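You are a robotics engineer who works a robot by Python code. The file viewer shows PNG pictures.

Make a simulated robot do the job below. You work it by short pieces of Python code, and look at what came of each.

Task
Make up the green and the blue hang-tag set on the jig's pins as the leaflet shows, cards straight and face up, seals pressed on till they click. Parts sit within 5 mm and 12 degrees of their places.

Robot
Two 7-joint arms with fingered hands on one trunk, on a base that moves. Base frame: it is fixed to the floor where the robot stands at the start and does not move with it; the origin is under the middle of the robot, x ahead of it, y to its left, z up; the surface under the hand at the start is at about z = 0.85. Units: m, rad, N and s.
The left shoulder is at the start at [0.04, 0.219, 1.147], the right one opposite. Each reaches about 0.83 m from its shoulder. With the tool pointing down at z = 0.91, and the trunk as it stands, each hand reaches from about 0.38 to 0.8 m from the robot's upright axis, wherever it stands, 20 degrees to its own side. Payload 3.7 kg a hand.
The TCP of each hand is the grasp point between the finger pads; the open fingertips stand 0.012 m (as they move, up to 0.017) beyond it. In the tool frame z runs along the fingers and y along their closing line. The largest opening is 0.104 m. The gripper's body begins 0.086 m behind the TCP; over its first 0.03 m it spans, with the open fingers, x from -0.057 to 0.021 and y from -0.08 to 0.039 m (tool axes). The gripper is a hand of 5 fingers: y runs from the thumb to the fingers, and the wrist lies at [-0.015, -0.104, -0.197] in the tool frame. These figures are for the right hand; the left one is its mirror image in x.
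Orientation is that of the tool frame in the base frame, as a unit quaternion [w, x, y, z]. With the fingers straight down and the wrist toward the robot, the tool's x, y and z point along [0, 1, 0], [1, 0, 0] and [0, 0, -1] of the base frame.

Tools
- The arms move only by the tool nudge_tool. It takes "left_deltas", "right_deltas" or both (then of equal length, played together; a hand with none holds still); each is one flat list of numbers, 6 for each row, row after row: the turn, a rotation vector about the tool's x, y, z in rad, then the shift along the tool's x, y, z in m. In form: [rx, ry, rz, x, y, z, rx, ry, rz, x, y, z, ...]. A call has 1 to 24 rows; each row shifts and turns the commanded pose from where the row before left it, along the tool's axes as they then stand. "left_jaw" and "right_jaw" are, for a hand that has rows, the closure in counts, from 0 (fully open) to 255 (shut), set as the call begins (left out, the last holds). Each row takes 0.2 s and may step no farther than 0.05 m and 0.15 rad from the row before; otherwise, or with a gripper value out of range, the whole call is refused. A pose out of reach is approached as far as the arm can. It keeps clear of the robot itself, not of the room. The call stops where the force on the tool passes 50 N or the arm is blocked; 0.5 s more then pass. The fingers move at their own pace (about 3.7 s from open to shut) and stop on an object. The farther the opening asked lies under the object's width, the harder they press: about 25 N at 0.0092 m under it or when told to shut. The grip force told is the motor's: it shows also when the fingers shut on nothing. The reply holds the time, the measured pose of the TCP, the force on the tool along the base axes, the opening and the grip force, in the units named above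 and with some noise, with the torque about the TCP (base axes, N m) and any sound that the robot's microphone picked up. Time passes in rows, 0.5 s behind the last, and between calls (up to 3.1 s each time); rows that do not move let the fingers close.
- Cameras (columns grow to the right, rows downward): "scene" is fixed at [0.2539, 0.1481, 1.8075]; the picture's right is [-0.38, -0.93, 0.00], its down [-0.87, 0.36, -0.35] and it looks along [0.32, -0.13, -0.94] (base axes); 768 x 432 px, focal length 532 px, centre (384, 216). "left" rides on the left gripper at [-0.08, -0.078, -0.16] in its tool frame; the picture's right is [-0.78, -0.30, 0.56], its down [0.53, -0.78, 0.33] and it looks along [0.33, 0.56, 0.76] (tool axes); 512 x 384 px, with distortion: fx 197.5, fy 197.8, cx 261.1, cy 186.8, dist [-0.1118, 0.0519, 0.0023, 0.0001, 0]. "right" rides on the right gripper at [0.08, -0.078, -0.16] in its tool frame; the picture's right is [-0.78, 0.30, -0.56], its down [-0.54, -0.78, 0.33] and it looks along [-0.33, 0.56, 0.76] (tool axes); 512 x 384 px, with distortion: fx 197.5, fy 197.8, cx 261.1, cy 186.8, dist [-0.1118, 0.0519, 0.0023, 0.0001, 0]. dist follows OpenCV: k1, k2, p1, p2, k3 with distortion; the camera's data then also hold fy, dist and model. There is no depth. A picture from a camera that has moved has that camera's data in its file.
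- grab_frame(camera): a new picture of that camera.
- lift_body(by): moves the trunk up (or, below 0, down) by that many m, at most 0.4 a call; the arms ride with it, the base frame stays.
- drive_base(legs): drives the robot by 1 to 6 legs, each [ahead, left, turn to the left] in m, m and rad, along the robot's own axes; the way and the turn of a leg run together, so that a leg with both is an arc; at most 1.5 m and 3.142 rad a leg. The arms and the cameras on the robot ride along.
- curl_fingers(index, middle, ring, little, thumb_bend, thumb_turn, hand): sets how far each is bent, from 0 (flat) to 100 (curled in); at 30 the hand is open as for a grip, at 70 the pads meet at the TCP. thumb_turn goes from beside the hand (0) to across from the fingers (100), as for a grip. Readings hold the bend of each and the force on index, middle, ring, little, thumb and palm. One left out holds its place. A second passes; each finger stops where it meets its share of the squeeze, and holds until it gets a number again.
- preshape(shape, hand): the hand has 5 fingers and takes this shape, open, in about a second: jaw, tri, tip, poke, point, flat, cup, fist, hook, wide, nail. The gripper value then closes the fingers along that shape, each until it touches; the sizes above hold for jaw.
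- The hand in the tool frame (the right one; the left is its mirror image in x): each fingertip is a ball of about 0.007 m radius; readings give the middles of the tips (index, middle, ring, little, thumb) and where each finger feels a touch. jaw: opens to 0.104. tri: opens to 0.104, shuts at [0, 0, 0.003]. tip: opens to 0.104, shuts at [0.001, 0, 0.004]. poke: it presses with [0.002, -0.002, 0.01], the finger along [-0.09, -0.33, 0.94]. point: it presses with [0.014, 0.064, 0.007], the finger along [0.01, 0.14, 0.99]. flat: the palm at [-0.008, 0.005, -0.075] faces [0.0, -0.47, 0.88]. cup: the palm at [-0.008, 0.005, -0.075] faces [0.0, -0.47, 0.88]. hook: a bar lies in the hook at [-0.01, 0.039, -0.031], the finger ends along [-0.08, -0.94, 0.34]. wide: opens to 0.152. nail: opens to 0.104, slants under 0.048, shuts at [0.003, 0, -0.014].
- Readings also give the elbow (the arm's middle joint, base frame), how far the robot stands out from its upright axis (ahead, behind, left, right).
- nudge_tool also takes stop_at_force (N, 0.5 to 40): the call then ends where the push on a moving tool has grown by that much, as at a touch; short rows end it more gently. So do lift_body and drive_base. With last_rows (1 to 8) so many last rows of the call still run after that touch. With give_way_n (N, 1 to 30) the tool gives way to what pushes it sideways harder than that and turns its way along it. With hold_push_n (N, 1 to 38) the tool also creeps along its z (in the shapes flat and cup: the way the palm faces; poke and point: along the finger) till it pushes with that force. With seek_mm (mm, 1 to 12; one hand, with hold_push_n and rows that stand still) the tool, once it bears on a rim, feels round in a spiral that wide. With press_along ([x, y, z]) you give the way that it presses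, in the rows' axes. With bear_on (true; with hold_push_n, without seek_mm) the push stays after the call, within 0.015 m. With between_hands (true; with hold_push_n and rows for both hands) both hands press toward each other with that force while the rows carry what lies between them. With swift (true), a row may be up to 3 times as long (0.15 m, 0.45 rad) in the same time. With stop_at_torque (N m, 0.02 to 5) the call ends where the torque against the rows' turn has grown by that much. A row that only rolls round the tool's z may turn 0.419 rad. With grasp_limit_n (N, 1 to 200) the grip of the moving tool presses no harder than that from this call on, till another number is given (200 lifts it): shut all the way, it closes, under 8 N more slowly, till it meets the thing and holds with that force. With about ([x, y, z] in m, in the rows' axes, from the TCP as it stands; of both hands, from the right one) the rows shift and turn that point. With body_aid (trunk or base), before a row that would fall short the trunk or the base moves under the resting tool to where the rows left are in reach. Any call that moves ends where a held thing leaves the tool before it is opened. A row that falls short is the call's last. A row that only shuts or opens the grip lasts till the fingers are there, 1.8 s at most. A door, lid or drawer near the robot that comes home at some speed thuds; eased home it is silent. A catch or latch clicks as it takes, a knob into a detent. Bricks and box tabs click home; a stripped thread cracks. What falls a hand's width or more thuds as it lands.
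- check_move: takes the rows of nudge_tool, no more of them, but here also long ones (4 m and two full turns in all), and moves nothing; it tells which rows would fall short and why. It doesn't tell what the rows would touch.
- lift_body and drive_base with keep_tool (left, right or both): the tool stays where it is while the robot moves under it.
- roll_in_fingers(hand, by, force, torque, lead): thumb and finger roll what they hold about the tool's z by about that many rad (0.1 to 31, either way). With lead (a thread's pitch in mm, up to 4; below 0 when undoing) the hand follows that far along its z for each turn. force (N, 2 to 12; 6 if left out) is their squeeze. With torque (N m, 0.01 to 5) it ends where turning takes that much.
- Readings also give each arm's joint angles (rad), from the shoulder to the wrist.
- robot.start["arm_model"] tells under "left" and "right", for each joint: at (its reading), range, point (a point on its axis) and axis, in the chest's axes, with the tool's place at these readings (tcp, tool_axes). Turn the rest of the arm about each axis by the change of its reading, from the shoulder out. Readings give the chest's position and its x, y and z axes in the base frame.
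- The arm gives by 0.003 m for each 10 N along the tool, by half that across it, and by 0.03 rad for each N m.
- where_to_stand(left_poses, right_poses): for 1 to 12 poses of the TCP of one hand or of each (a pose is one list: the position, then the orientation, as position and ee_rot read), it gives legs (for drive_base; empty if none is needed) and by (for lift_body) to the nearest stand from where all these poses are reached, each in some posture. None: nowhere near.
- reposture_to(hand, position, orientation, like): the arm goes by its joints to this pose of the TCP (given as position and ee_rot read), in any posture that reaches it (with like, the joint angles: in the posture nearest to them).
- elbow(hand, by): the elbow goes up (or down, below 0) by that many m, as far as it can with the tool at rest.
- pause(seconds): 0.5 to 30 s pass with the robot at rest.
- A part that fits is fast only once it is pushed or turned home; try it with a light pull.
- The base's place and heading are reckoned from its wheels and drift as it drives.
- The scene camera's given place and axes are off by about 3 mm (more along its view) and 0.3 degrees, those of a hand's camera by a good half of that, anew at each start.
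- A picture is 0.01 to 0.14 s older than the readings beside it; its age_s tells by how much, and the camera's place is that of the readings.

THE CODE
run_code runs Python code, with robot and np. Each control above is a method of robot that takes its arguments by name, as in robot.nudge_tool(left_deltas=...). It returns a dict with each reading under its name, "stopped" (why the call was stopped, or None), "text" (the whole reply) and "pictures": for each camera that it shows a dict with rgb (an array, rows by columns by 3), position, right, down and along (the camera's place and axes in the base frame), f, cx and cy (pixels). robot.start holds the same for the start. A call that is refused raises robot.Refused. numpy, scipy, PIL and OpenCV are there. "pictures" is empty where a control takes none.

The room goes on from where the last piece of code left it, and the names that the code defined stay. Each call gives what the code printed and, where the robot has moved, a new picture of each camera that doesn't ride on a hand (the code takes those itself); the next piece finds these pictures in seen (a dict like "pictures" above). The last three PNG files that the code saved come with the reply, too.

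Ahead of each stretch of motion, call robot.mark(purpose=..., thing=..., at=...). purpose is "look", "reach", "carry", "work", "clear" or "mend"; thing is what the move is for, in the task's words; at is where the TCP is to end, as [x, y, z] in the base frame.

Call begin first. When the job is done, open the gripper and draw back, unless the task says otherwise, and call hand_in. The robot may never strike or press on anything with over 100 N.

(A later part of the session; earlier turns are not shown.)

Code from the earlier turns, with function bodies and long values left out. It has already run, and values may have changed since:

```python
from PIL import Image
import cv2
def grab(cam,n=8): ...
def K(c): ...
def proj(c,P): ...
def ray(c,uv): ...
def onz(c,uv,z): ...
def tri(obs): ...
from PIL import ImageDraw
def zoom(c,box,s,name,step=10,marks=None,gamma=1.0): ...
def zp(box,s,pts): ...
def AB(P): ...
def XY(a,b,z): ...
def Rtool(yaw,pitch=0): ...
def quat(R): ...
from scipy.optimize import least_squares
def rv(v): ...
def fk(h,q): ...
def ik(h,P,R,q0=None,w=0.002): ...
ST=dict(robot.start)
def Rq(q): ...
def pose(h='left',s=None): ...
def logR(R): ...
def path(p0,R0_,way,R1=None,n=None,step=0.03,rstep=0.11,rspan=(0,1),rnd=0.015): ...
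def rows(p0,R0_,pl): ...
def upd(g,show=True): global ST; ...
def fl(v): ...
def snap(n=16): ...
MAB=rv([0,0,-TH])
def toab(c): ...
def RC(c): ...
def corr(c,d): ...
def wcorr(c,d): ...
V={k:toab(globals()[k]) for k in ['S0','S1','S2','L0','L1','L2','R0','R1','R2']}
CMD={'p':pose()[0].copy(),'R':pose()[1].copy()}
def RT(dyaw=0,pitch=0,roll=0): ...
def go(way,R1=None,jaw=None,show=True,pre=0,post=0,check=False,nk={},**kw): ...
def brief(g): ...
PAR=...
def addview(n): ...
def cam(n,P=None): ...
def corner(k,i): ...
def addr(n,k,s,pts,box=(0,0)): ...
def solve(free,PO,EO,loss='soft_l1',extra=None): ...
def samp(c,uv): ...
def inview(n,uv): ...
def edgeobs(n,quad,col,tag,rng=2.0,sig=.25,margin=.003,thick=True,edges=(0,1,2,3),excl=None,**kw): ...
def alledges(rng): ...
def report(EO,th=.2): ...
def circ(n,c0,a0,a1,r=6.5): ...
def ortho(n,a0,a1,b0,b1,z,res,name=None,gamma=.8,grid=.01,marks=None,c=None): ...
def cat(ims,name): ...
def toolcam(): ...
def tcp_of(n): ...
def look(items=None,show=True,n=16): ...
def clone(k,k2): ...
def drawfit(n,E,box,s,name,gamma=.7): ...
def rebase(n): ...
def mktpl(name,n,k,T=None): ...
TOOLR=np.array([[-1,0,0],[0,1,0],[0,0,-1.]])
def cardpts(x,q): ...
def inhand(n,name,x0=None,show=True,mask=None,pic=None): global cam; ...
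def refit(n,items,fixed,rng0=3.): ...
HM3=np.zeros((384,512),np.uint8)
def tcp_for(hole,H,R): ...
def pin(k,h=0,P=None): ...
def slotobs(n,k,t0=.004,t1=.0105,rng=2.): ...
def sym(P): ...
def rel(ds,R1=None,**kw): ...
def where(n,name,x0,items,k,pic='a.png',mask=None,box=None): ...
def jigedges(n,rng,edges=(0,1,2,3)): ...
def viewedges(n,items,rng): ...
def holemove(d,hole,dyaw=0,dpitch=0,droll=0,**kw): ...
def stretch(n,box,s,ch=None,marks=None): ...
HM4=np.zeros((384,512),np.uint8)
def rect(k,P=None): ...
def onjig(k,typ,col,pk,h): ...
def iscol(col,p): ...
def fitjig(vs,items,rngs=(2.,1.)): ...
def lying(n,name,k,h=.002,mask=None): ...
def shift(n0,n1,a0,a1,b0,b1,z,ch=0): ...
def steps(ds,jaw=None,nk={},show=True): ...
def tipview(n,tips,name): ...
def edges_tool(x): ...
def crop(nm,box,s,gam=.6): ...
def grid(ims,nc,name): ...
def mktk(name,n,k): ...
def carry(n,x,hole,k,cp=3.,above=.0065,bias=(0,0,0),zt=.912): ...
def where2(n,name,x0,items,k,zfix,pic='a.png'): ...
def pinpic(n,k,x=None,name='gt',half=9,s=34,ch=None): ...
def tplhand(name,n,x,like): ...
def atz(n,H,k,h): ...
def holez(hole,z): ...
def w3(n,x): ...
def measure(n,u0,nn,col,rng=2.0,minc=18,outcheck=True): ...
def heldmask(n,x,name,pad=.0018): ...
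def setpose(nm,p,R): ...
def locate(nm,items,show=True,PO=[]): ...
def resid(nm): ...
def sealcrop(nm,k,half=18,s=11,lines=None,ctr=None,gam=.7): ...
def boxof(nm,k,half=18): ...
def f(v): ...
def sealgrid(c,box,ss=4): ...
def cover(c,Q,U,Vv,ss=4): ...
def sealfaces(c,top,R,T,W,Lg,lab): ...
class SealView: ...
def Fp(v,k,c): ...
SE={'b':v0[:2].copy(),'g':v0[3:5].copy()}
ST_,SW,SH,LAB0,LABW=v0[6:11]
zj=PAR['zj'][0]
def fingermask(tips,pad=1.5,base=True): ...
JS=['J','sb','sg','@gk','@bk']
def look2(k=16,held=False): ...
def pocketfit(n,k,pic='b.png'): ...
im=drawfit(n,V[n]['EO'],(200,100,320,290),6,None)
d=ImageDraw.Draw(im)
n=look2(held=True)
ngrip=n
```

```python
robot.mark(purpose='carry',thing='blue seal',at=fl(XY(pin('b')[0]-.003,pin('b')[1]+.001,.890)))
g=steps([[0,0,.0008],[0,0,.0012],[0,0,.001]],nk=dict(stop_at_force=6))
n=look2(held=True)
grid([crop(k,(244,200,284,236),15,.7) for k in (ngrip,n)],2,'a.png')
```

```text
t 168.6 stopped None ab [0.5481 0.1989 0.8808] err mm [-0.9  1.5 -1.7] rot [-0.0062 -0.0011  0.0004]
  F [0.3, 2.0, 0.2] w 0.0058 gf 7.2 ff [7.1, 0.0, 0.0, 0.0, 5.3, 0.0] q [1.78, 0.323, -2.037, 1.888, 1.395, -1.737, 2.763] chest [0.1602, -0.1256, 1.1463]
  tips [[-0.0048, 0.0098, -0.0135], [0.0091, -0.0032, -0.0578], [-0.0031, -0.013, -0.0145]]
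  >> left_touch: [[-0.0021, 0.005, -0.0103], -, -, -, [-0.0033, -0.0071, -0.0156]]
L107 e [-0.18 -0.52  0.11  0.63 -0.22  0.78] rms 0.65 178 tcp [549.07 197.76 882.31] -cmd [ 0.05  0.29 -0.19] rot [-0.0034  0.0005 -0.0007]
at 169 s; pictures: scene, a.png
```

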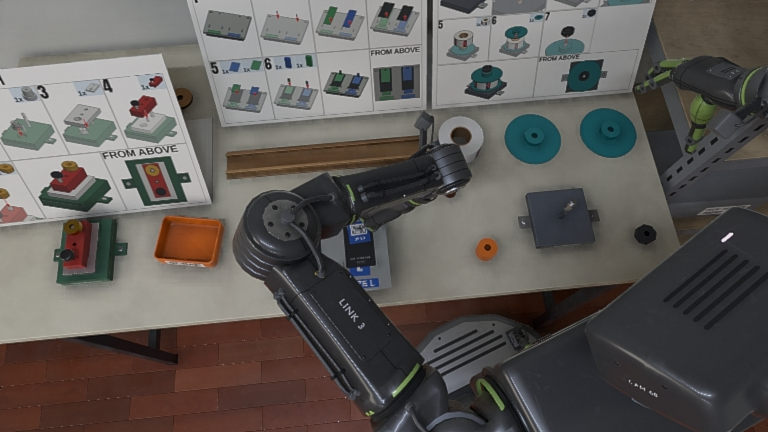

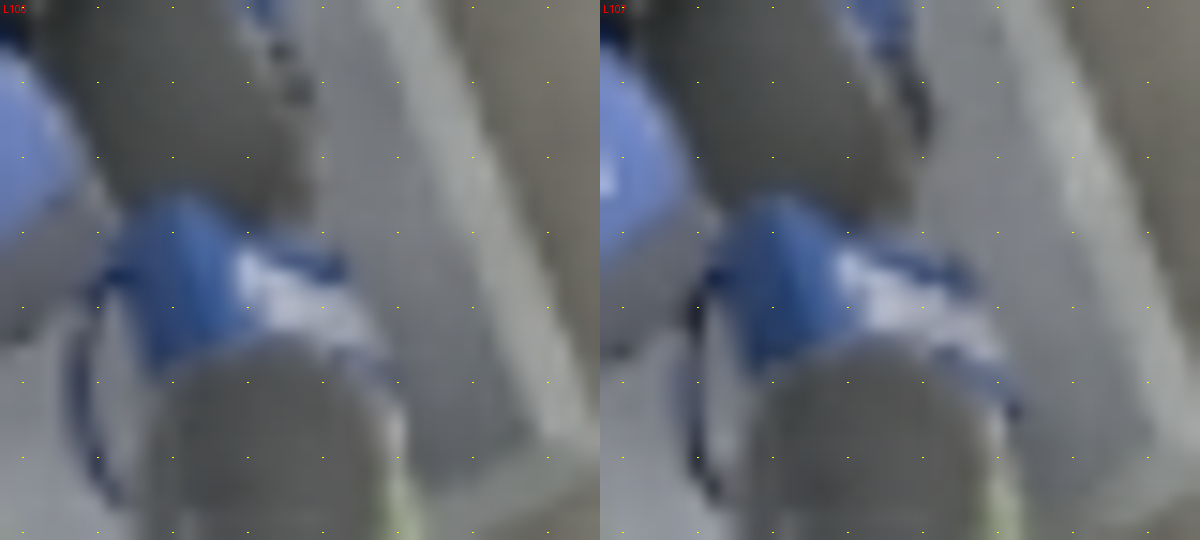

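```python
g=rel([[0,.0004,.006],[0,0,.013]],n=6,nk=dict(stop_at_force=8))
n=look2(32,held=True)
grid([crop(k,(244,200,284,236),15,.7) for k in ('L107',n)],2,'a.png')
zoom(V[n],(225,170,305,270),10,'b.png',gamma=.6,step=5)
```

```text
t 170.2 stopped None ab [0.5479 0.1984 0.8992] err mm [-1.1  0.5 -2.3] rot [-0.0062 -0.0011  0.0004]
  F [-0.6, 0.6, 0.4] w 0.0058 gf 7.3 ff [6.2, 0.1, 0.1, 0.0, 6.2, 0.1] q [1.812, 0.335, -2.009, 1.901, 1.426, -1.763, 2.747] chest [0.1601, -0.126, 1.1464]
  tips [[-0.0048, 0.0098, -0.0135], [0.0091, -0.0032, -0.0578], [-0.0014, -0.0136, -0.016]]
  >> left_touch: [[-0.0016, 0.0041, -0.0104], -, -, -, [-0.0025, -0.007, -0.0133]]
L108 e [-0.77 -1.16 -0.58  0.39 -0.33  0.59] rms 0.63 183 tcp [549.07 197.23 900.99] -cmd [ 0.04 -0.65 -0.51] rot [-0.0041 -0.0012  0.    ]
at 175 s; pictures: scene, a.png, b.png
```

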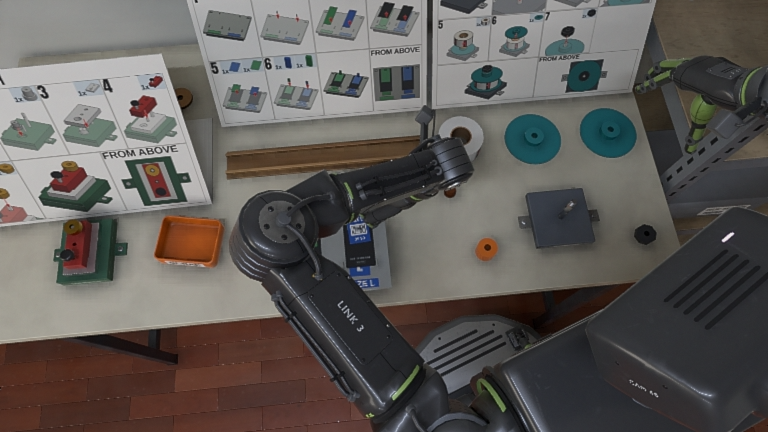

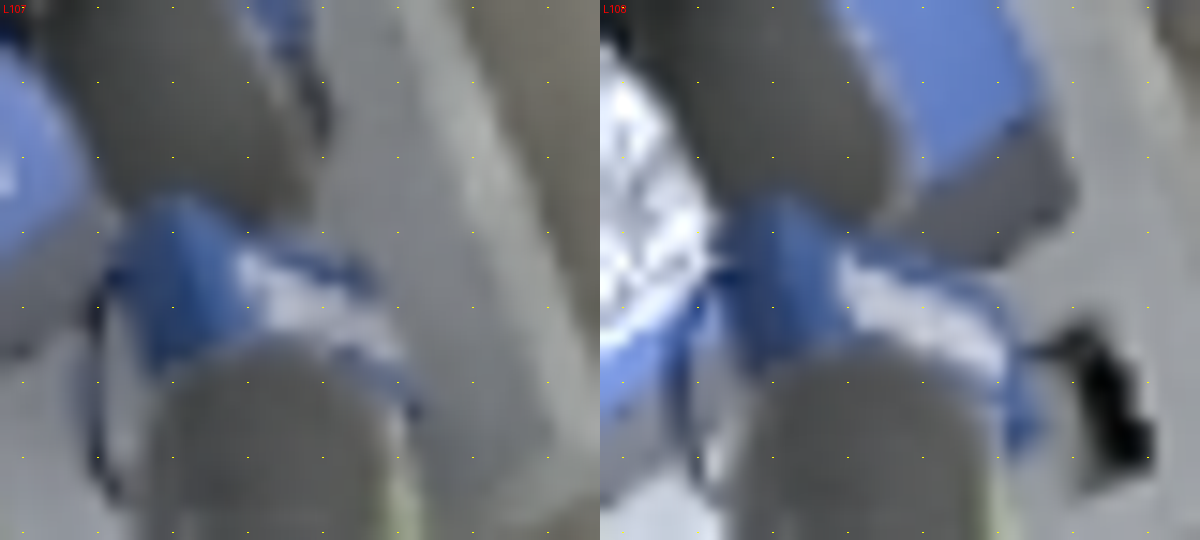

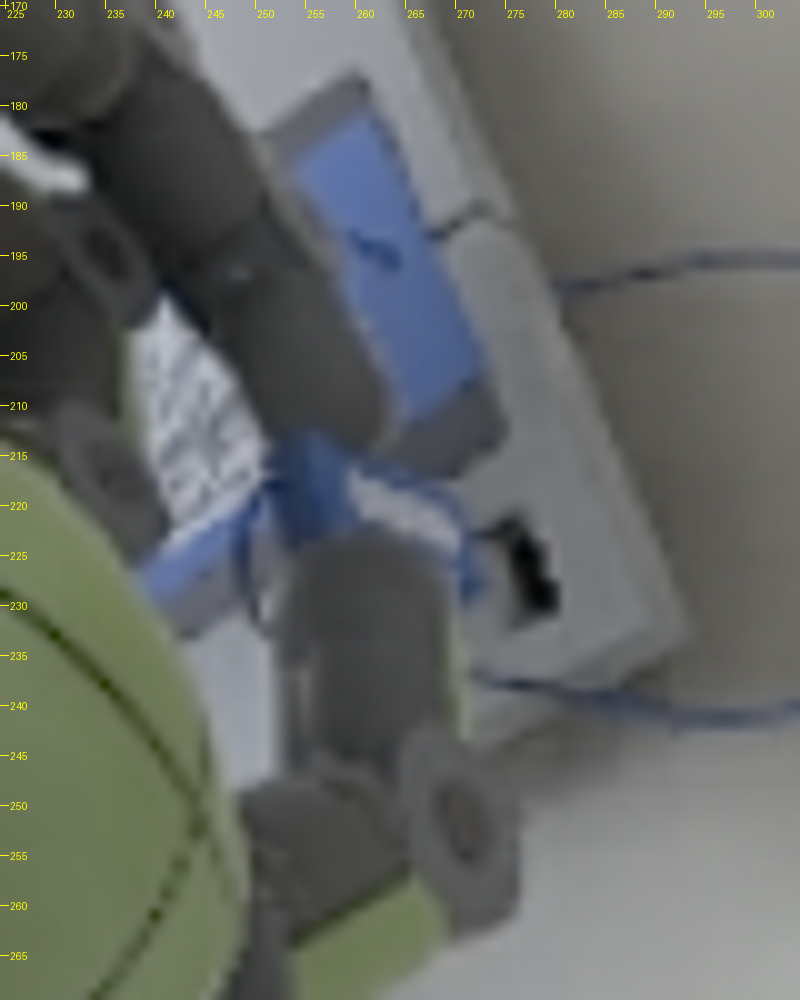

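```python
def thumbmask(ctr=(260.6,231.6),r=9.6):
    ss=4; m=np.zeros((384*ss,512*ss),np.uint8); a=np.round((np.array(ctr)+.5)*ss).astype(int)
    cv2.line(m,(int(a[0]),int(a[1])),(int(a[0]),int(a[1]+90)),1,int(2*r*ss)); return m[2::4,2::4]
def sealpose(y):
    """y: pinch-level centre (far,left,up mm in tool), roll,pitch,yaw deg, length mm"""
    R=TOOLR@rv(np.radians(y[3:6])); top=TOOLR@(np.array(y[:3])*1e-3)+R@[0,0,.006]; return top,R
def sealF(y,c=None,clip=None):
    top,R=sealpose(y); Lg=y[6]*1e-3
    return sealfaces(toolcam() if c is None else c,top,R,ST_,SW,Lg if clip is None else clip,(LAB0,Lg-LAB0,LABW))
def sealhand(n,y0,sig=(.7,.7,.3,4,4,4,3),clip=None,pic='a.png',ctr=(260.6,231.6),start=None):
    tc=toolcam(); y0=np.array(y0,float); y=y0.copy() if start is None else np.array(start,float); ex=thumbmask(ctr); ex[205:240,240:251]=1
    for it in range(2):
        w=SealView(n,tc,sealF(y,tc,clip),ex,band=2.)
        s=least_squares(lambda v:np.r_[w.res(sealF(v,tc,clip)),(v-y0)/sig*2],y,loss='soft_l1',f_scale=1.5); y=s.x
    C=np.linalg.inv(s.jac.T@s.jac)*4; top,R=sealpose(y); bot=top+R@[0,0,-y[6]*1e-3]
    print(n,'seal',np.round(y,2),'sd',np.round(np.sqrt(np.diag(C)),2),'bottom tool',np.round(bot*1e3,2),'px',np.round(proj(tc,bot)[0],2),'rms',round(s.fun.std(),2))
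    im=w.pic(sealF(y,tc,clip),12)
    if pic: im.save(pic)
    return y,bot,im
y6,b6,i6=sealhand('L106',[2.5,-1.3,13.35,0,0,0,27],sig=(.7,.7,.2,1.5,1.5,3,.01),clip=SH,ctr=(261.3,231.2))
y7,b7,i7=sealhand('L107',y6,sig=(.5,.5,.2,2,2,3,.01),clip=SH+.00256,ctr=(261.3,231.2))
y8,b8,i8=sealhand('L108',y6,sig=(.7,.7,.3,4,4,4,4))
cat([i6,i7,i8],'a.png')
```

```text
L106 seal [ 2.62 -1.49 13.34  0.61 -0.36  0.92 27.  ] sd [0.13 0.17 0.2  0.86 0.6  1.42 0.01] bottom tool [-2.75 -1.26  7.65] px [270.18 224.43] rms 0.88
L107 seal [ 2.74 -1.52 13.35 -0.51 -0.84  1.96 27.  ] sd [0.14 0.19 0.19 0.95 0.62 1.54 0.01] bottom tool [-3.05 -1.7   7.65] px [270.55 224.68] rms 1.08
L108 seal [ 2.85 -2.2  13.36 -6.35 -5.28  3.11 24.01] sd [0.21 0.25 0.29 2.   1.75 1.44 1.  ] bottom tool [-4.56 -4.15  4.47] px [270.91 225.57] rms 1.66
at 175 s; pictures: a.png
```

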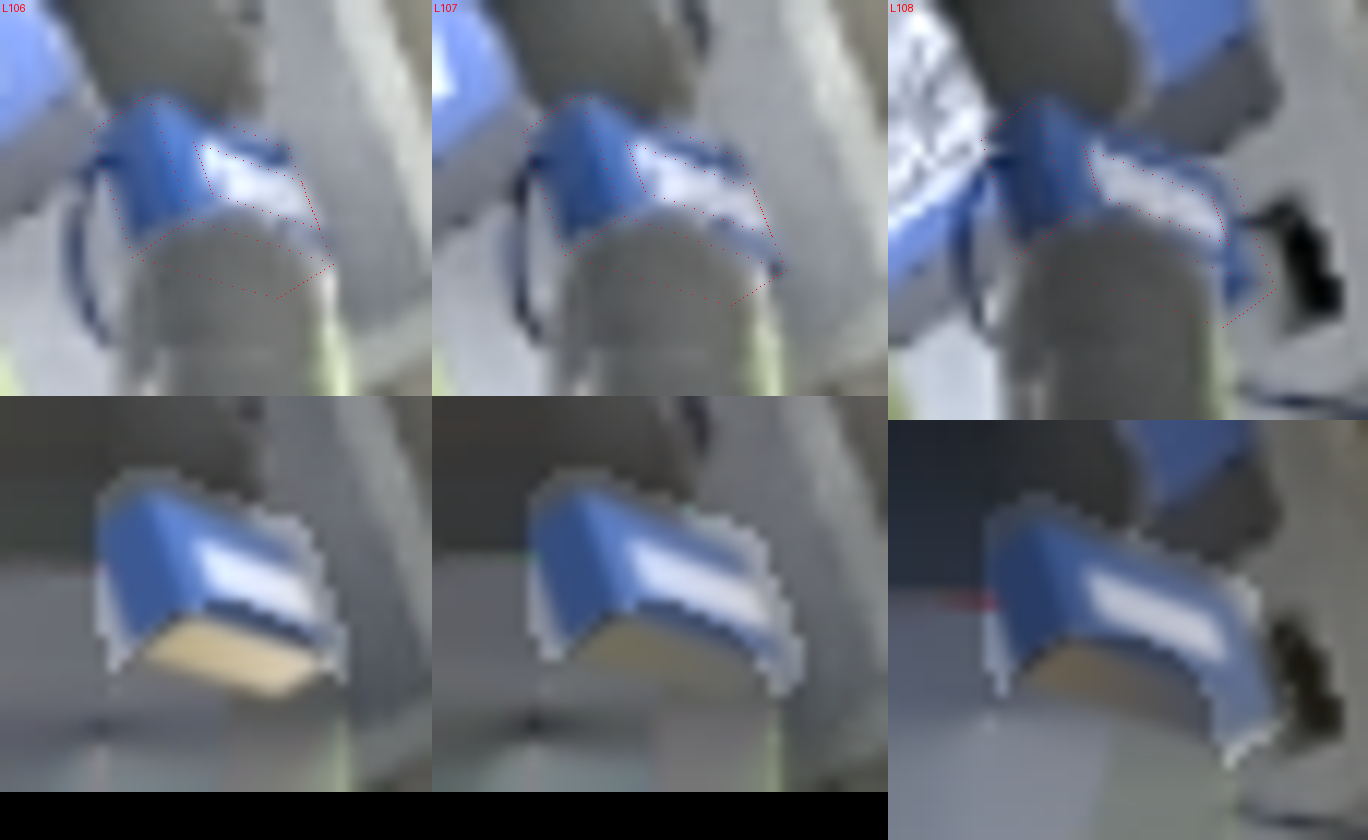

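```python
def sealhand(n,y0,sig=(.7,.7,.3,4,4,4,.01),clip=None,pic='a.png',ctr=(260.6,231.6),start=None,exr=[],show=True):
    tc=toolcam(); y0=np.array(y0,float); y=y0.copy() if start is None else np.array(start,float); ex=thumbmask(ctr); ex[205:240,240:251]=1
    for u0,v0_,u1,v1 in exr: ex[v0_:v1,u0:u1]=1
    for it in range(2):
        w=SealView(n,tc,sealF(y,tc,clip),ex,band=2.)
        s=least_squares(lambda v:np.r_[w.res(sealF(v,tc,clip)),(v-y0)/sig*2],y,loss='soft_l1',f_scale=1.5); y=s.x
    C=np.linalg.inv(s.jac.T@s.jac)*4; top,R=sealpose(y); bot=top+R@[0,0,-y[6]*1e-3]
    if show: print(n,'seal',np.round(y,2),'sd',np.round(np.sqrt(np.diag(C)),2),'bottom tool',np.round(bot*1e3,2),'px',np.round(proj(tc,bot)[0],2),'rms',round(s.fun.std(),2))
    im=w.pic(sealF(y,tc,clip),11)
    if pic: im.save(pic)
    return y,bot,im
V['L108c']=dict(V['L108']); a=V['L108']['f32'].copy(); a[219:234,274:283]=a[217,277]; a[221:226,273]=a[217,277]; V['L108c']['f32']=a
ims=[]
for L_ in (24,25,26,27,28):
    y8,b8,i8=sealhand('L108c',np.r_[y7[:6],L_],sig=(.7,.7,.3,6,6,4,.01),pic=None); ims.append(i8)
cat(ims[::2],'a.png')
# leaflet, rectified on its (near-upright) plane as seen in L79
c=cam('L79')
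def rect_view(nm,ctr,f=900,size=(900,700),up=None):
    c=cam(nm); z=ray(c,ctr)[0] if up is None else np.array(up); x=np.array([0,-1.,0]); x-=z*(x@z); x/=np.linalg.norm(x); y=np.cross(z,x)
    r0=ray(c,ctr)[0]; o=np.array([r0@x,r0@y])/(r0@z)
    U,W=np.meshgrid((np.arange(size[0])-size[0]/2)/f+o[0],(np.arange(size[1])-size[1]/2)/f+o[1])
    D=U[...,None]*x+W[...,None]*y+z; uv=proj(c,c['position']+D.reshape(-1,3)).reshape(size[1],size[0],2).astype(np.float32)
    return cv2.remap(V[nm]['f32'].astype(np.float32),uv[...,0],uv[...,1],cv2.INTER_CUBIC)
a=rect_view('L79',(440,120),f=330,size=(1200,800),up=[np.cos(.3),0,-np.sin(.3)])
Image.fromarray(np.clip((np.clip(a,0,None)/170)**.7*255,0,255).astype(np.uint8)).save('b.png')
zoom(V['S10'],(205,50,425,125),5.5,'c.png') ; zoom(V['S0'],(205,50,425,125),5.5,'c.png')
```

```text
L108c seal [ 2.8  -2.08 13.34 -4.4  -3.86  1.16 24.  ] sd [0.17 0.19 0.29 0.76 0.53 1.39 0.01] bottom tool [-4.02 -3.44  4.57] px [270.29 225.2 ] rms 1.42
L108c seal [ 2.69 -1.9  13.35 -2.97 -2.27  0.53 25.  ] sd [0.17 0.19 0.29 0.72 0.49 1.42 0.01] bottom tool [-3.45 -2.88  5.61] px [270.19 225.17] rms 1.41
L108c seal [ 2.59 -1.77 13.36 -1.66 -0.97  0.18 26.  ] sd [0.17 0.2  0.29 0.72 0.48 1.47 0.01] bottom tool [-2.93 -2.35  6.63] px [270.13 225.13] rms 1.41
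L108c seal [ 2.51 -1.62 13.37 -0.53  0.32 -0.49 27.  ] sd [0.17 0.2  0.29 0.66 0.44 1.43 0.01] bottom tool [-2.39 -1.81  7.63] px [270.05 225.09] rms 1.38
L108c seal [ 2.43 -1.51 13.39  0.5   1.43 -0.62 28.  ] sd [0.18 0.2  0.29 0.63 0.4  1.45 0.01] bottom tool [-1.88 -1.31  8.61] px [270.   225.07] rms 1.39
at 175 s; pictures: a.png, b.png, c.png
```

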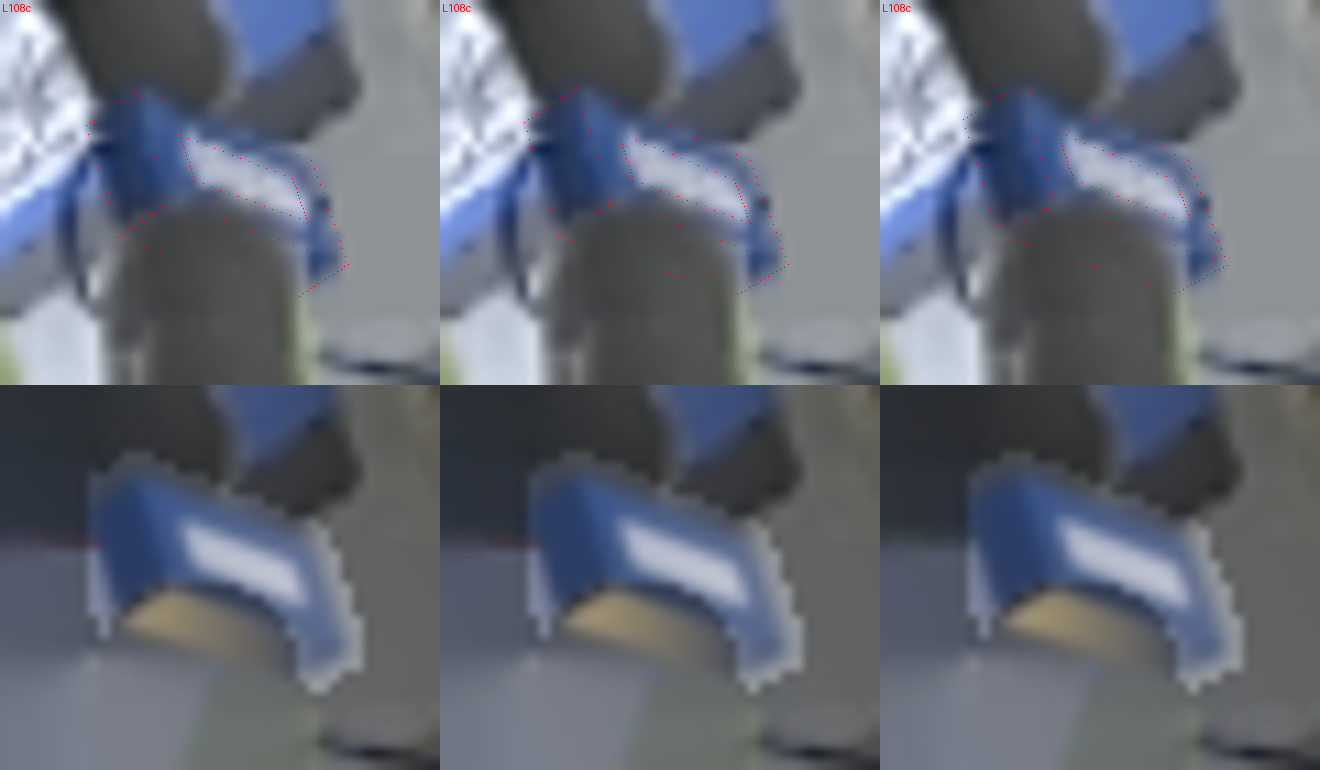

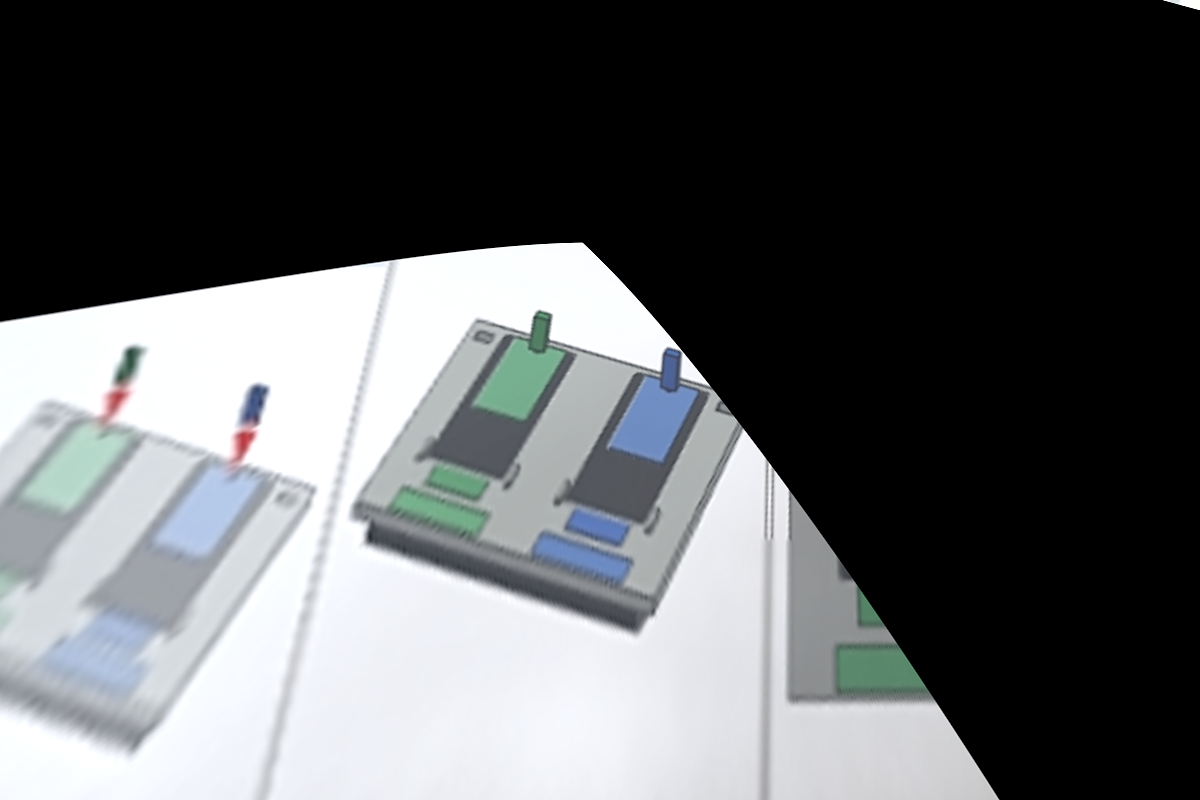

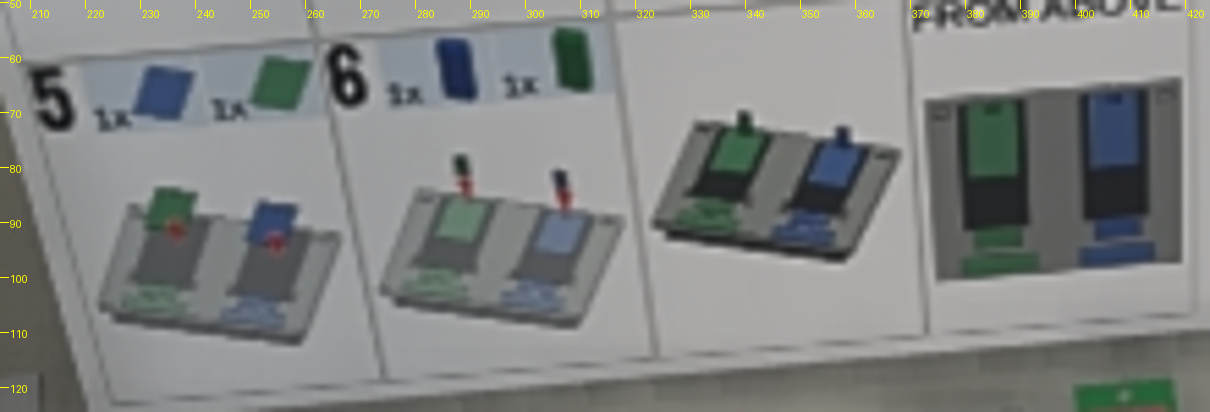

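```python
ys,bs_,_=sealhand('L108c',np.r_[y7[:6],26.1],sig=(.7,.7,.3,6,6,4,.01),pic=None)
def sealcarry(n,ys,bot,k,above=.0035,bias=(0,0,0)):
    rebase(n); Rs=sealpose(ys)[1]; Rp=MAB.T@Rs.T
    t1=tcp_for(bot,pin(k,1)+[0,0,above],Rp)+bias; p=AB(CMD['p'])[0]
    way=[(p+t1)/2+[0,0,.004],t1]
    t=go(way+[t1-[0,0,.013]],Rp,check=True,rnd=.03,step=.027); print(t1,t.split('\n')[0]); assert t.startswith('every row'),t
    return go(way,Rp,rnd=.03,n=6)
def sealwhere(n,bot,k,ys=None):
    p,R=tcp_of(n); B=p+R@bot
    print('seal bottom - pin base mm',np.round((B-pin(k))*1e3,2),'' if ys is None else ('roll,pitch,yaw',np.round(np.degrees(logR(R@sealpose(ys)[1])),1))); return B
g=sealcarry('L108',ys,bs_,'b')
n=look2(12,held=True); resid(n)
y9,b9,i9=sealhand(n,ys,sig=(.5,.5,.3,3,3,3,.01),pic='a.png')
B=sealwhere(n,bs_,'b',ys)
drawfit(n,V[n]['EO'],(215,130,315,290),7,'b.png')
```

```text
L108c seal [ 2.58 -1.75 13.36 -1.56 -0.83  0.03 26.1 ] sd [0.17 0.2  0.29 0.69 0.47 1.43 0.01] bottom tool [-2.87 -2.3   6.73] px [270.12 225.13] rms 1.41
[0.5479 0.2392 0.8997] every row is in reach
t 179.7 stopped None ab [0.5461 0.2403 0.8994] err mm [-1.8  1.1 -0.3] rot [0.0059 0.0049 0.0019]
  F [-0.2, 0.1, 0.2] w 0.0058 gf 7.9 ff [6.2, 0.0, 0.0, 0.0, 6.2, 0.1] q [1.838, 0.424, -2.061, 1.906, 1.386, -1.738, 2.656] chest [0.1601, -0.1257, 1.1464]
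  tips [[-0.0048, 0.0098, -0.0135], [0.0091, -0.0032, -0.0578], [-0.0014, -0.0136, -0.016]]
  >> left_touch: [[-0.0018, 0.0048, -0.0107], -, -, -, [-0.0024, -0.0075, -0.013]]
L109 e [ 0.1  -0.4  -0.42  0.08 -3.05  1.17] rms 0.77 207 tcp [548.16 239.55 900.91] -cmd [0.22 0.38 1.21] rot [0.0044 0.0028 0.0002]
    [(('slot', 'b'), 5, 0.24), (('slot', 'g'), 6, -0.09), (('@gk', 0), 15, -0.36), (('@gk', 1), 5, -0.24), (('@gk', 3), 10, -0.06), (('@bk', 0), 6, -0.41), (('@bk', 3), 3, 0.3), (('jig', 0), 84, 0.09), (('jig', 1), 31, 0.1), (('jig', 2), 23, -0.09), (('jig', 3), 13, 0.07)]
L109 seal [ 2.63 -1.83 13.38 -1.99 -1.34  0.03 26.1 ] sd [0.16 0.18 0.27 0.69 0.48 1.28 0.01] bottom tool [-3.09 -2.53  6.7 ] px [270.37 225.22] rms 1.22
seal bottom - pin base mm [ 0.2   0.35 14.45] ('roll,pitch,yaw', array([-0.3,  0.2, -0. ]))
at 180 s; pictures: scene, a.png, b.png
```

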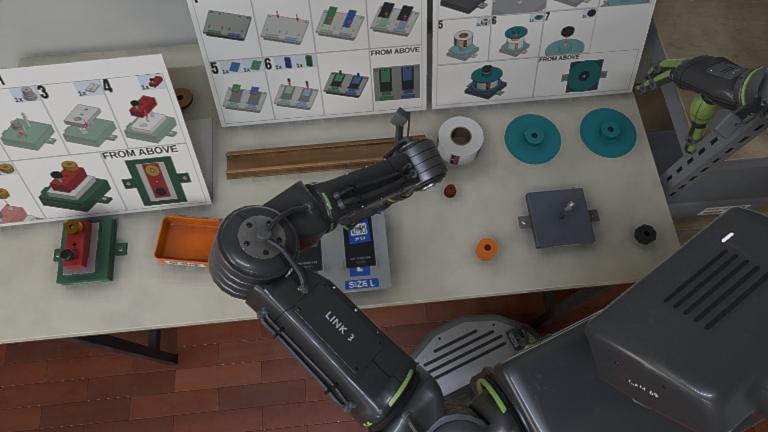

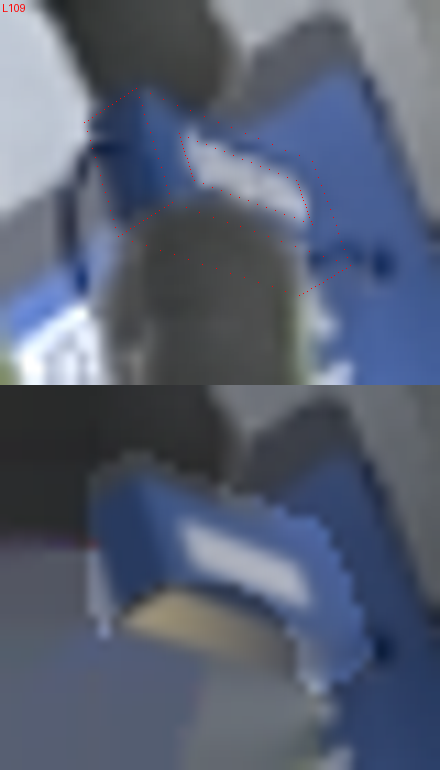

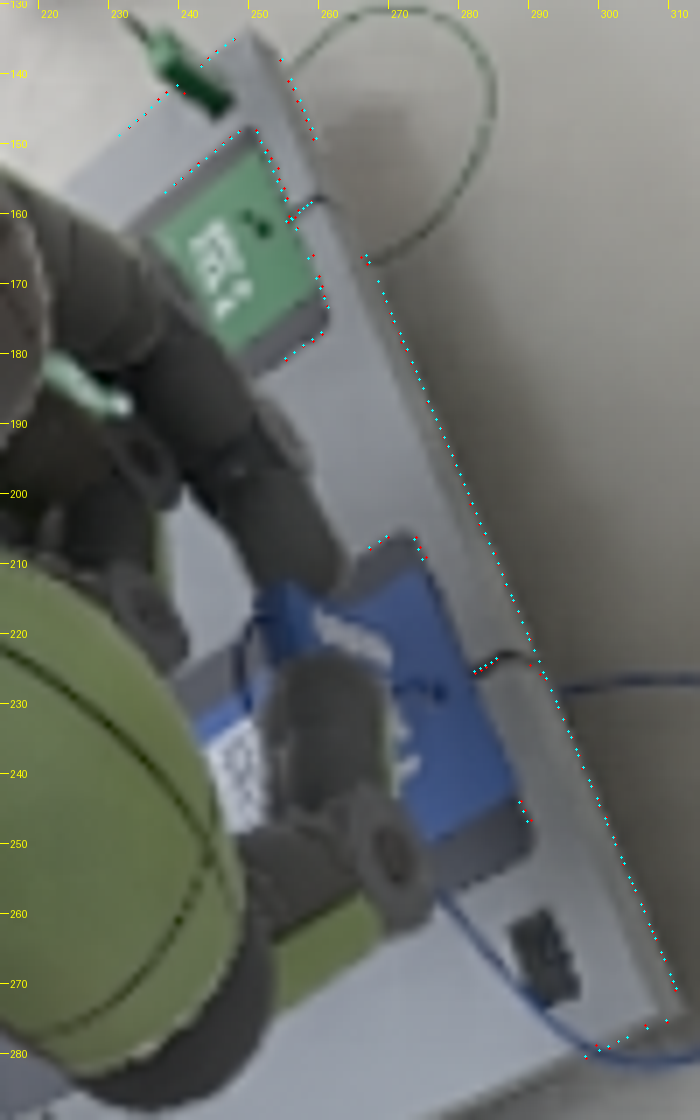

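```python
g=steps([[-.0001,-.0002,-.0015],[0,-.0001,-.002],[0,0,-.001],[0,0,-.0008],[0,0,-.0008],[0,0,-.0008],[0,0,-.0008]],nk=dict(stop_at_force=1.8))
n=look2(12,held=True)
y9,b9,i9=sealhand(n,ys,sig=(.5,.5,.5,3,3,3,.01),pic='a.png')
B=sealwhere(n,bs_,'b',ys); B=sealwhere(n,b9,'b',y9)
grid([crop(k,(244,200,284,236),15,.7) for k in ('L109',n)],2,'b.png')
```

```text
t 181.8 stopped None ab [0.548 0.24  0.892] err mm [ 0.1  1.1 -0. ] rot [0.0059 0.0049 0.0019]
  F [0.3, -0.5, 0.0] w 0.0058 gf 7.4 ff [6.2, 0.0, 0.0, 0.0, 6.5, 0.0] q [1.819, 0.419, -2.068, 1.897, 1.37, -1.73, 2.662] chest [0.1601, -0.1257, 1.1464]
  tips [[-0.0048, 0.0098, -0.0135], [0.0091, -0.0032, -0.0578], [-0.0014, -0.0136, -0.016]]
  >> left_touch: [[-0.0016, 0.0035, -0.0117], -, -, -, [-0.0018, -0.0072, -0.0135]]
L110 e [-0.03  0.68 -1.64 -0.84 -0.64 -0.14] rms 0.74 207 tcp [548.26 239.05 892.83] -cmd [0.42 0.18 0.83] rot [0.0058 0.0018 0.0003]
L110 seal [ 2.66 -1.87 13.67 -2.38 -2.57 -1.76 26.1 ] sd [0.27 0.28 0.5  0.69 0.55 1.41 0.01] bottom tool [-3.55 -2.72  6.39] px [270.64 225.12] rms 1.29
seal bottom - pin base mm [ 0.31 -0.16  6.38] ('roll,pitch,yaw', array([-0.3,  0.1, -0. ]))
seal bottom - pin base mm [ 0.99 -0.59  6.7 ] ('roll,pitch,yaw', array([-1.2, -1.6, -1.8]))
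at 182 s; pictures: scene, a.png, b.png
```

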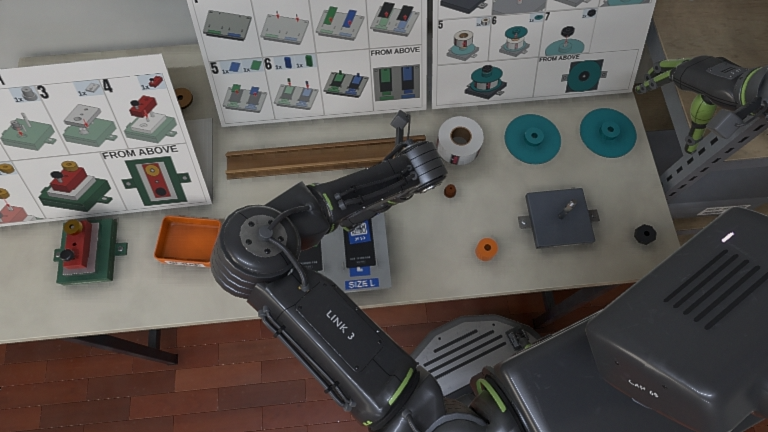

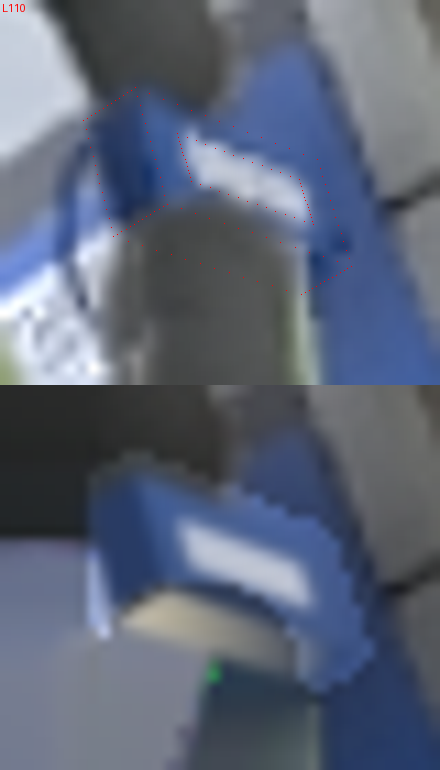

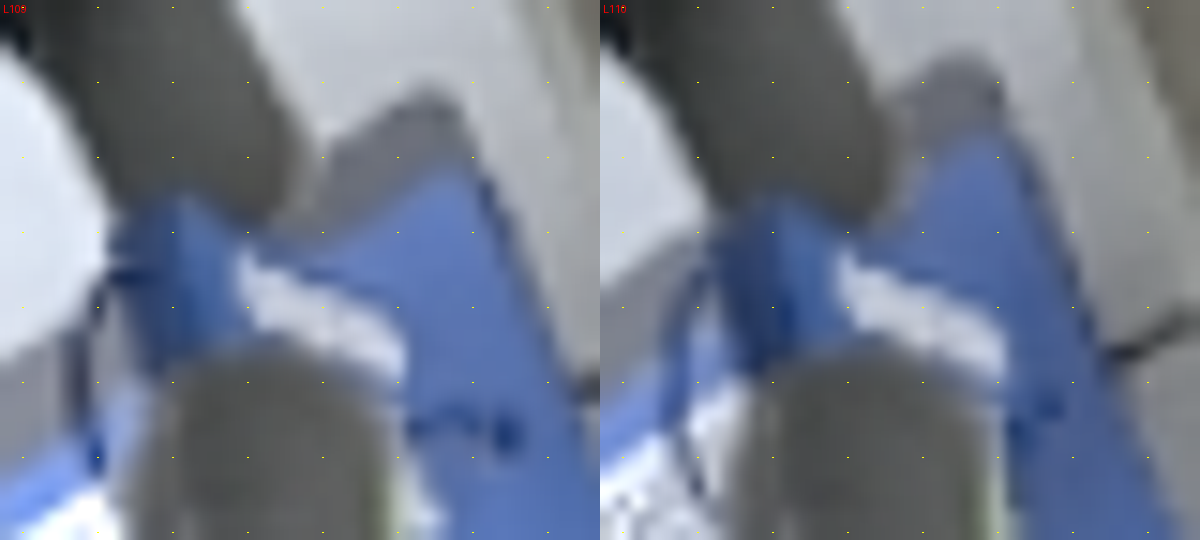

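```python
robot.mark(purpose='work',thing='blue seal',at=fl(CMD['p']-[0,0,.004]))
g=steps([[0,0,-.0007]]*8,nk=dict(stop_at_force=4))
n=look2(12,held=True)
y9,b9,i9=sealhand(n,ys,sig=(.5,.5,1,3,3,3,.01),pic='a.png')
B=sealwhere(n,bs_,'b',ys); B=sealwhere(n,b9,'b',y9)
grid([crop(k,(244,200,284,236),15,.7) for k in ('L110',n)],2,'b.png')
```

```text
t 184.0 stopped stopped in row 8 (left hand): the force on the tool changed by as much as was asked; the commanded pose now lies on the row's line, as far along as the tool got ab [0.5478 0.2399 0.8891] err mm [-0.1  1.1  2.7] rot [0.0059 0.0049 0.0019]
  F [-0.5, 0.9, -0.8] w 0.0058 gf 7.6 ff [6.3, 0.1, 0.0, 0.0, 6.3, 0.0] q [1.813, 0.419, -2.07, 1.897, 1.365, -1.728, 2.663] chest [0.1601, -0.1256, 1.1464]
  tips [[-0.0048, 0.0098, -0.0135], [0.0091, -0.0032, -0.0578], [-0.0014, -0.0136, -0.016]]
  >> left_touch: [[-0.0019, 0.0048, -0.0119], -, -, -, [-0.0027, -0.0073, -0.013]]
  >> heard: snap, pop
  >> stopped in row 8 (left hand): the force on the tool changed by as much as was asked; the commanded pose now lies on the row's line, as far along as the tool got
L111 e [-0.17  0.74 -1.1   0.39 -0.83 -0.04] rms 0.71 207 tcp [548.06 239.44 890.09] -cmd [ 0.27 -0.5   0.99] rot [-0.0024 -0.0016 -0.0009]
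L111 seal [ 5.37 -4.65 19.32 -1.32 -2.02 -1.12 26.1 ] sd [1.12 1.13 2.06 0.75 0.75 1.34 0.01] bottom tool [-6.08 -5.12  0.77] px [270.51 225.01] rms 1.62
seal bottom - pin base mm [0.09 0.25 3.63] ('roll,pitch,yaw', array([-0.2,  0.2, -0.1]))
seal bottom - pin base mm [ 3.4  -2.72  9.47] ('roll,pitch,yaw', array([ 0. , -1. , -1.2]))
at 184 s; pictures: scene, a.png, b.png
```

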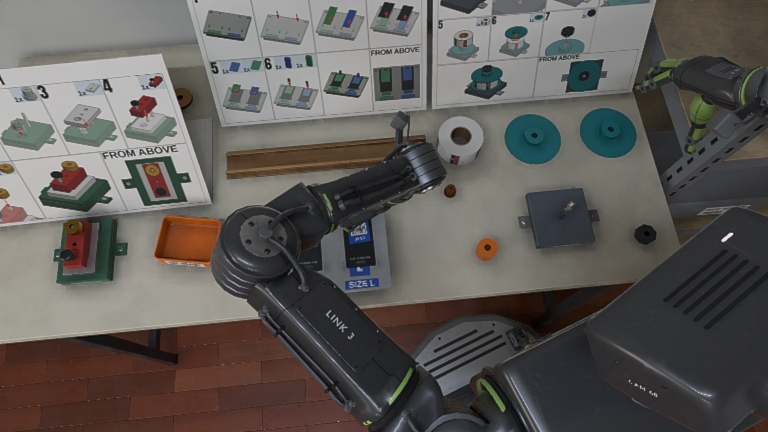

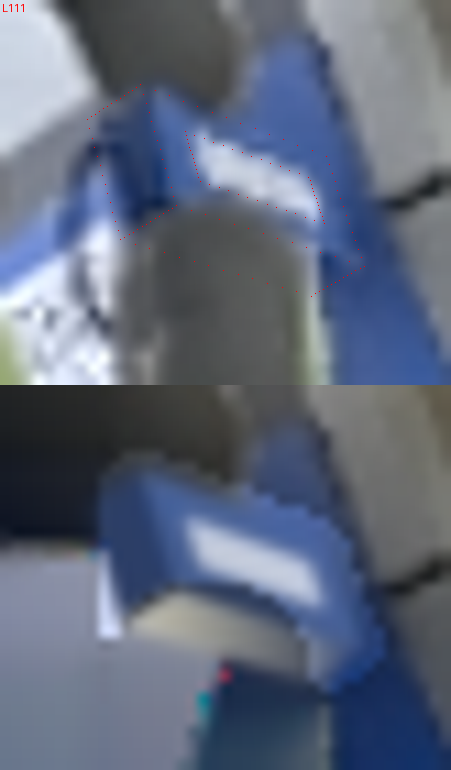

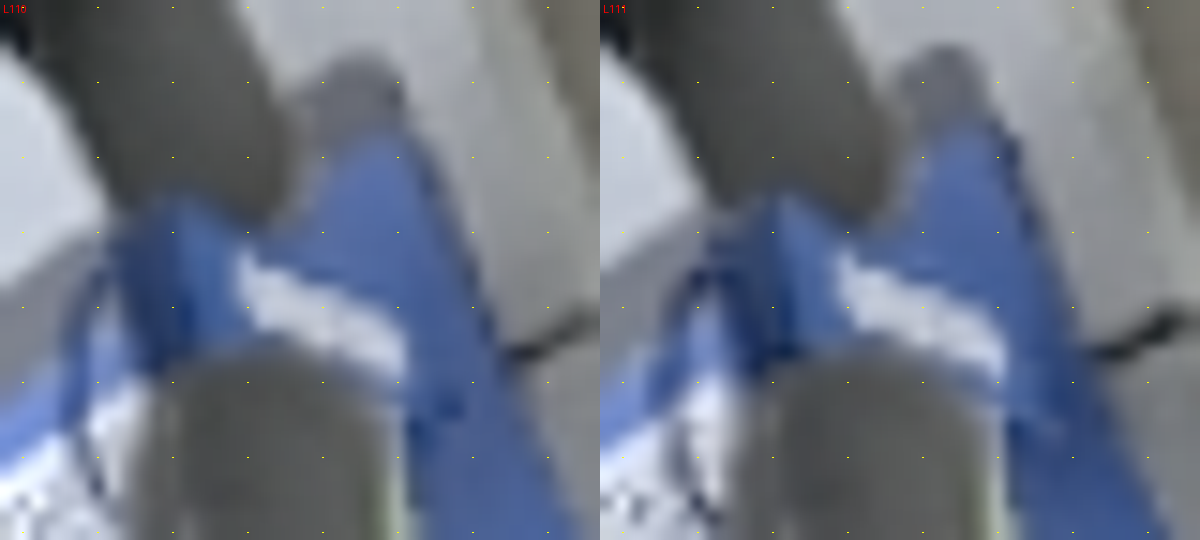

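```python
print(g['text'])
g=steps([[0,0,.0003]]*3+[[0,0,0]]*3,nk=dict(stop_at_force=3))
n=look2(8,held=True)
B=sealwhere(n,bs_,'b',ys)
grid([crop(k,(244,200,284,236),15,.7) for k in ('L111',n)],2,'b.png')
```

```text
t: 184.0
left_position: [0.594, 0.0693, 0.8891]
left_ee_rot: [-0.008, 0.149, 0.989, 0.012]
left_ft_force: [-0.5, 0.9, -0.8]
left_moment: [0.05, 0.03, 0.01]
left_width: 0.0058
left_gripper_force: 7.6
left_shape: nail
left_bend: [75.0, 100.0, 100.0, 100.0, 50.0, 100.0]
left_finger forces: [6.3, 0.1, 0.0, 0.0, 6.3, 0.0]
left_fingertips: [[-0.0048, 0.0098, -0.0135], [0.0091, -0.0032, -0.0578], [0.0246, -0.0062, -0.0645], [0.0374, -0.0058, -0.0707], [-0.0014, -0.0136, -0.016]]
left_touch: [[-0.0019, 0.0048, -0.0119], -, -, -, [-0.0027, -0.0073, -0.013]]
left_joint angles: [1.813, 0.419, -2.07, 1.897, 1.365, -1.728, 2.663]
left_elbow: [0.4719, 0.2246, 1.2075]
right_position: [0.4801, -0.4086, 1.1008]
right_ee_rot: [-0.001, 0.689, 0.724, -0.001]
right_ft_force: [0.0, 0.3, -0.3]
right_moment: [0.03, 0.03, -0.01]
right_width: 0.1038
right_gripper_force: 0.0
right_shape: jaw
right_bend: [30.0, 30.0, 30.0, 30.0, 30.0, 97.0]
right_finger forces: [0.0, 0.1, 0.0, 0.0, 0.1, 0.0]
right_fingertips: [[0.0055, 0.0577, 0.003], [-0.0108, 0.0592, 0.004], [-0.028, 0.0587, -0.0006], [-0.0437, 0.0575, -0.0189], [0.0, -0.0588, 0.0014]]
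right_joint angles: [1.534, 1.527, -0.764, 2.463, -1.491, 1.67, -2.215]
right_elbow: [0.2503, -0.653, 1.1602]
left joints allow a turn about the tool's z of: [1.92, -0.524]
trunk travel left (down, up): [-0.384, 0.087]
robot x, y, heading: [0.1567, -0.1263, 0.047]
stands out: [0.481, 0.354, 0.402, 0.604]
chest position: [0.1601, -0.1256, 1.1464]
chest axes: [[0.9988, 0.0483, -0.0012], [-0.0483, 0.9988, 0.0011], [0.0013, -0.0011, 1.0]]
heard: snap, pop
stopped in row 8 (left hand): the force on the tool changed by as much as was asked; the commanded pose now lies on the row's line, as far along as the tool got
t 185.4 stopped stopped in row 4 (left hand): the force on the tool changed by as much as was asked; the commanded pose now lies on the row's line, as far along as the tool got ab [0.5476 0.2394 0.8911] err mm [-0.1 -0.6  1.1] rot [-0.002   0.0003 -0.    ]
  F [0.0, 0.9, 1.1] w 0.006 gf 7.4 ff [7.1, 0.0, 0.0, 0.0, 6.5, 0.1] q [1.815, 0.419, -2.068, 1.897, 1.365, -1.73, 2.663] chest [0.1599, -0.1257, 1.1464]
  tips [[-0.0048, 0.0098, -0.0135], [0.0091, -0.0032, -0.0578], [-0.0017, -0.0133, -0.0149]]
  >> left_touch: [[-0.0019, 0.0036, -0.0107], -, -, -, [-0.0016, -0.0068, -0.0142]]
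  >> stopped in row 4 (left hand): the force on the tool changed by as much as was asked; the commanded pose now lies on the row's line, as far along as the tool got
L112 e [-1.25 -0.56 -0.65 -1.68  0.8   0.12] rms 0.78 201 tcp [547.73 239.1  891.13] -cmd [ 0.09 -0.28  0.03] rot [-0.0007 -0.0021 -0.0015]
seal bottom - pin base mm [-0.24 -0.09  4.67] ('roll,pitch,yaw', array([-0.2,  0.2, -0. ]))
at 185 s; pictures: scene, b.png
```

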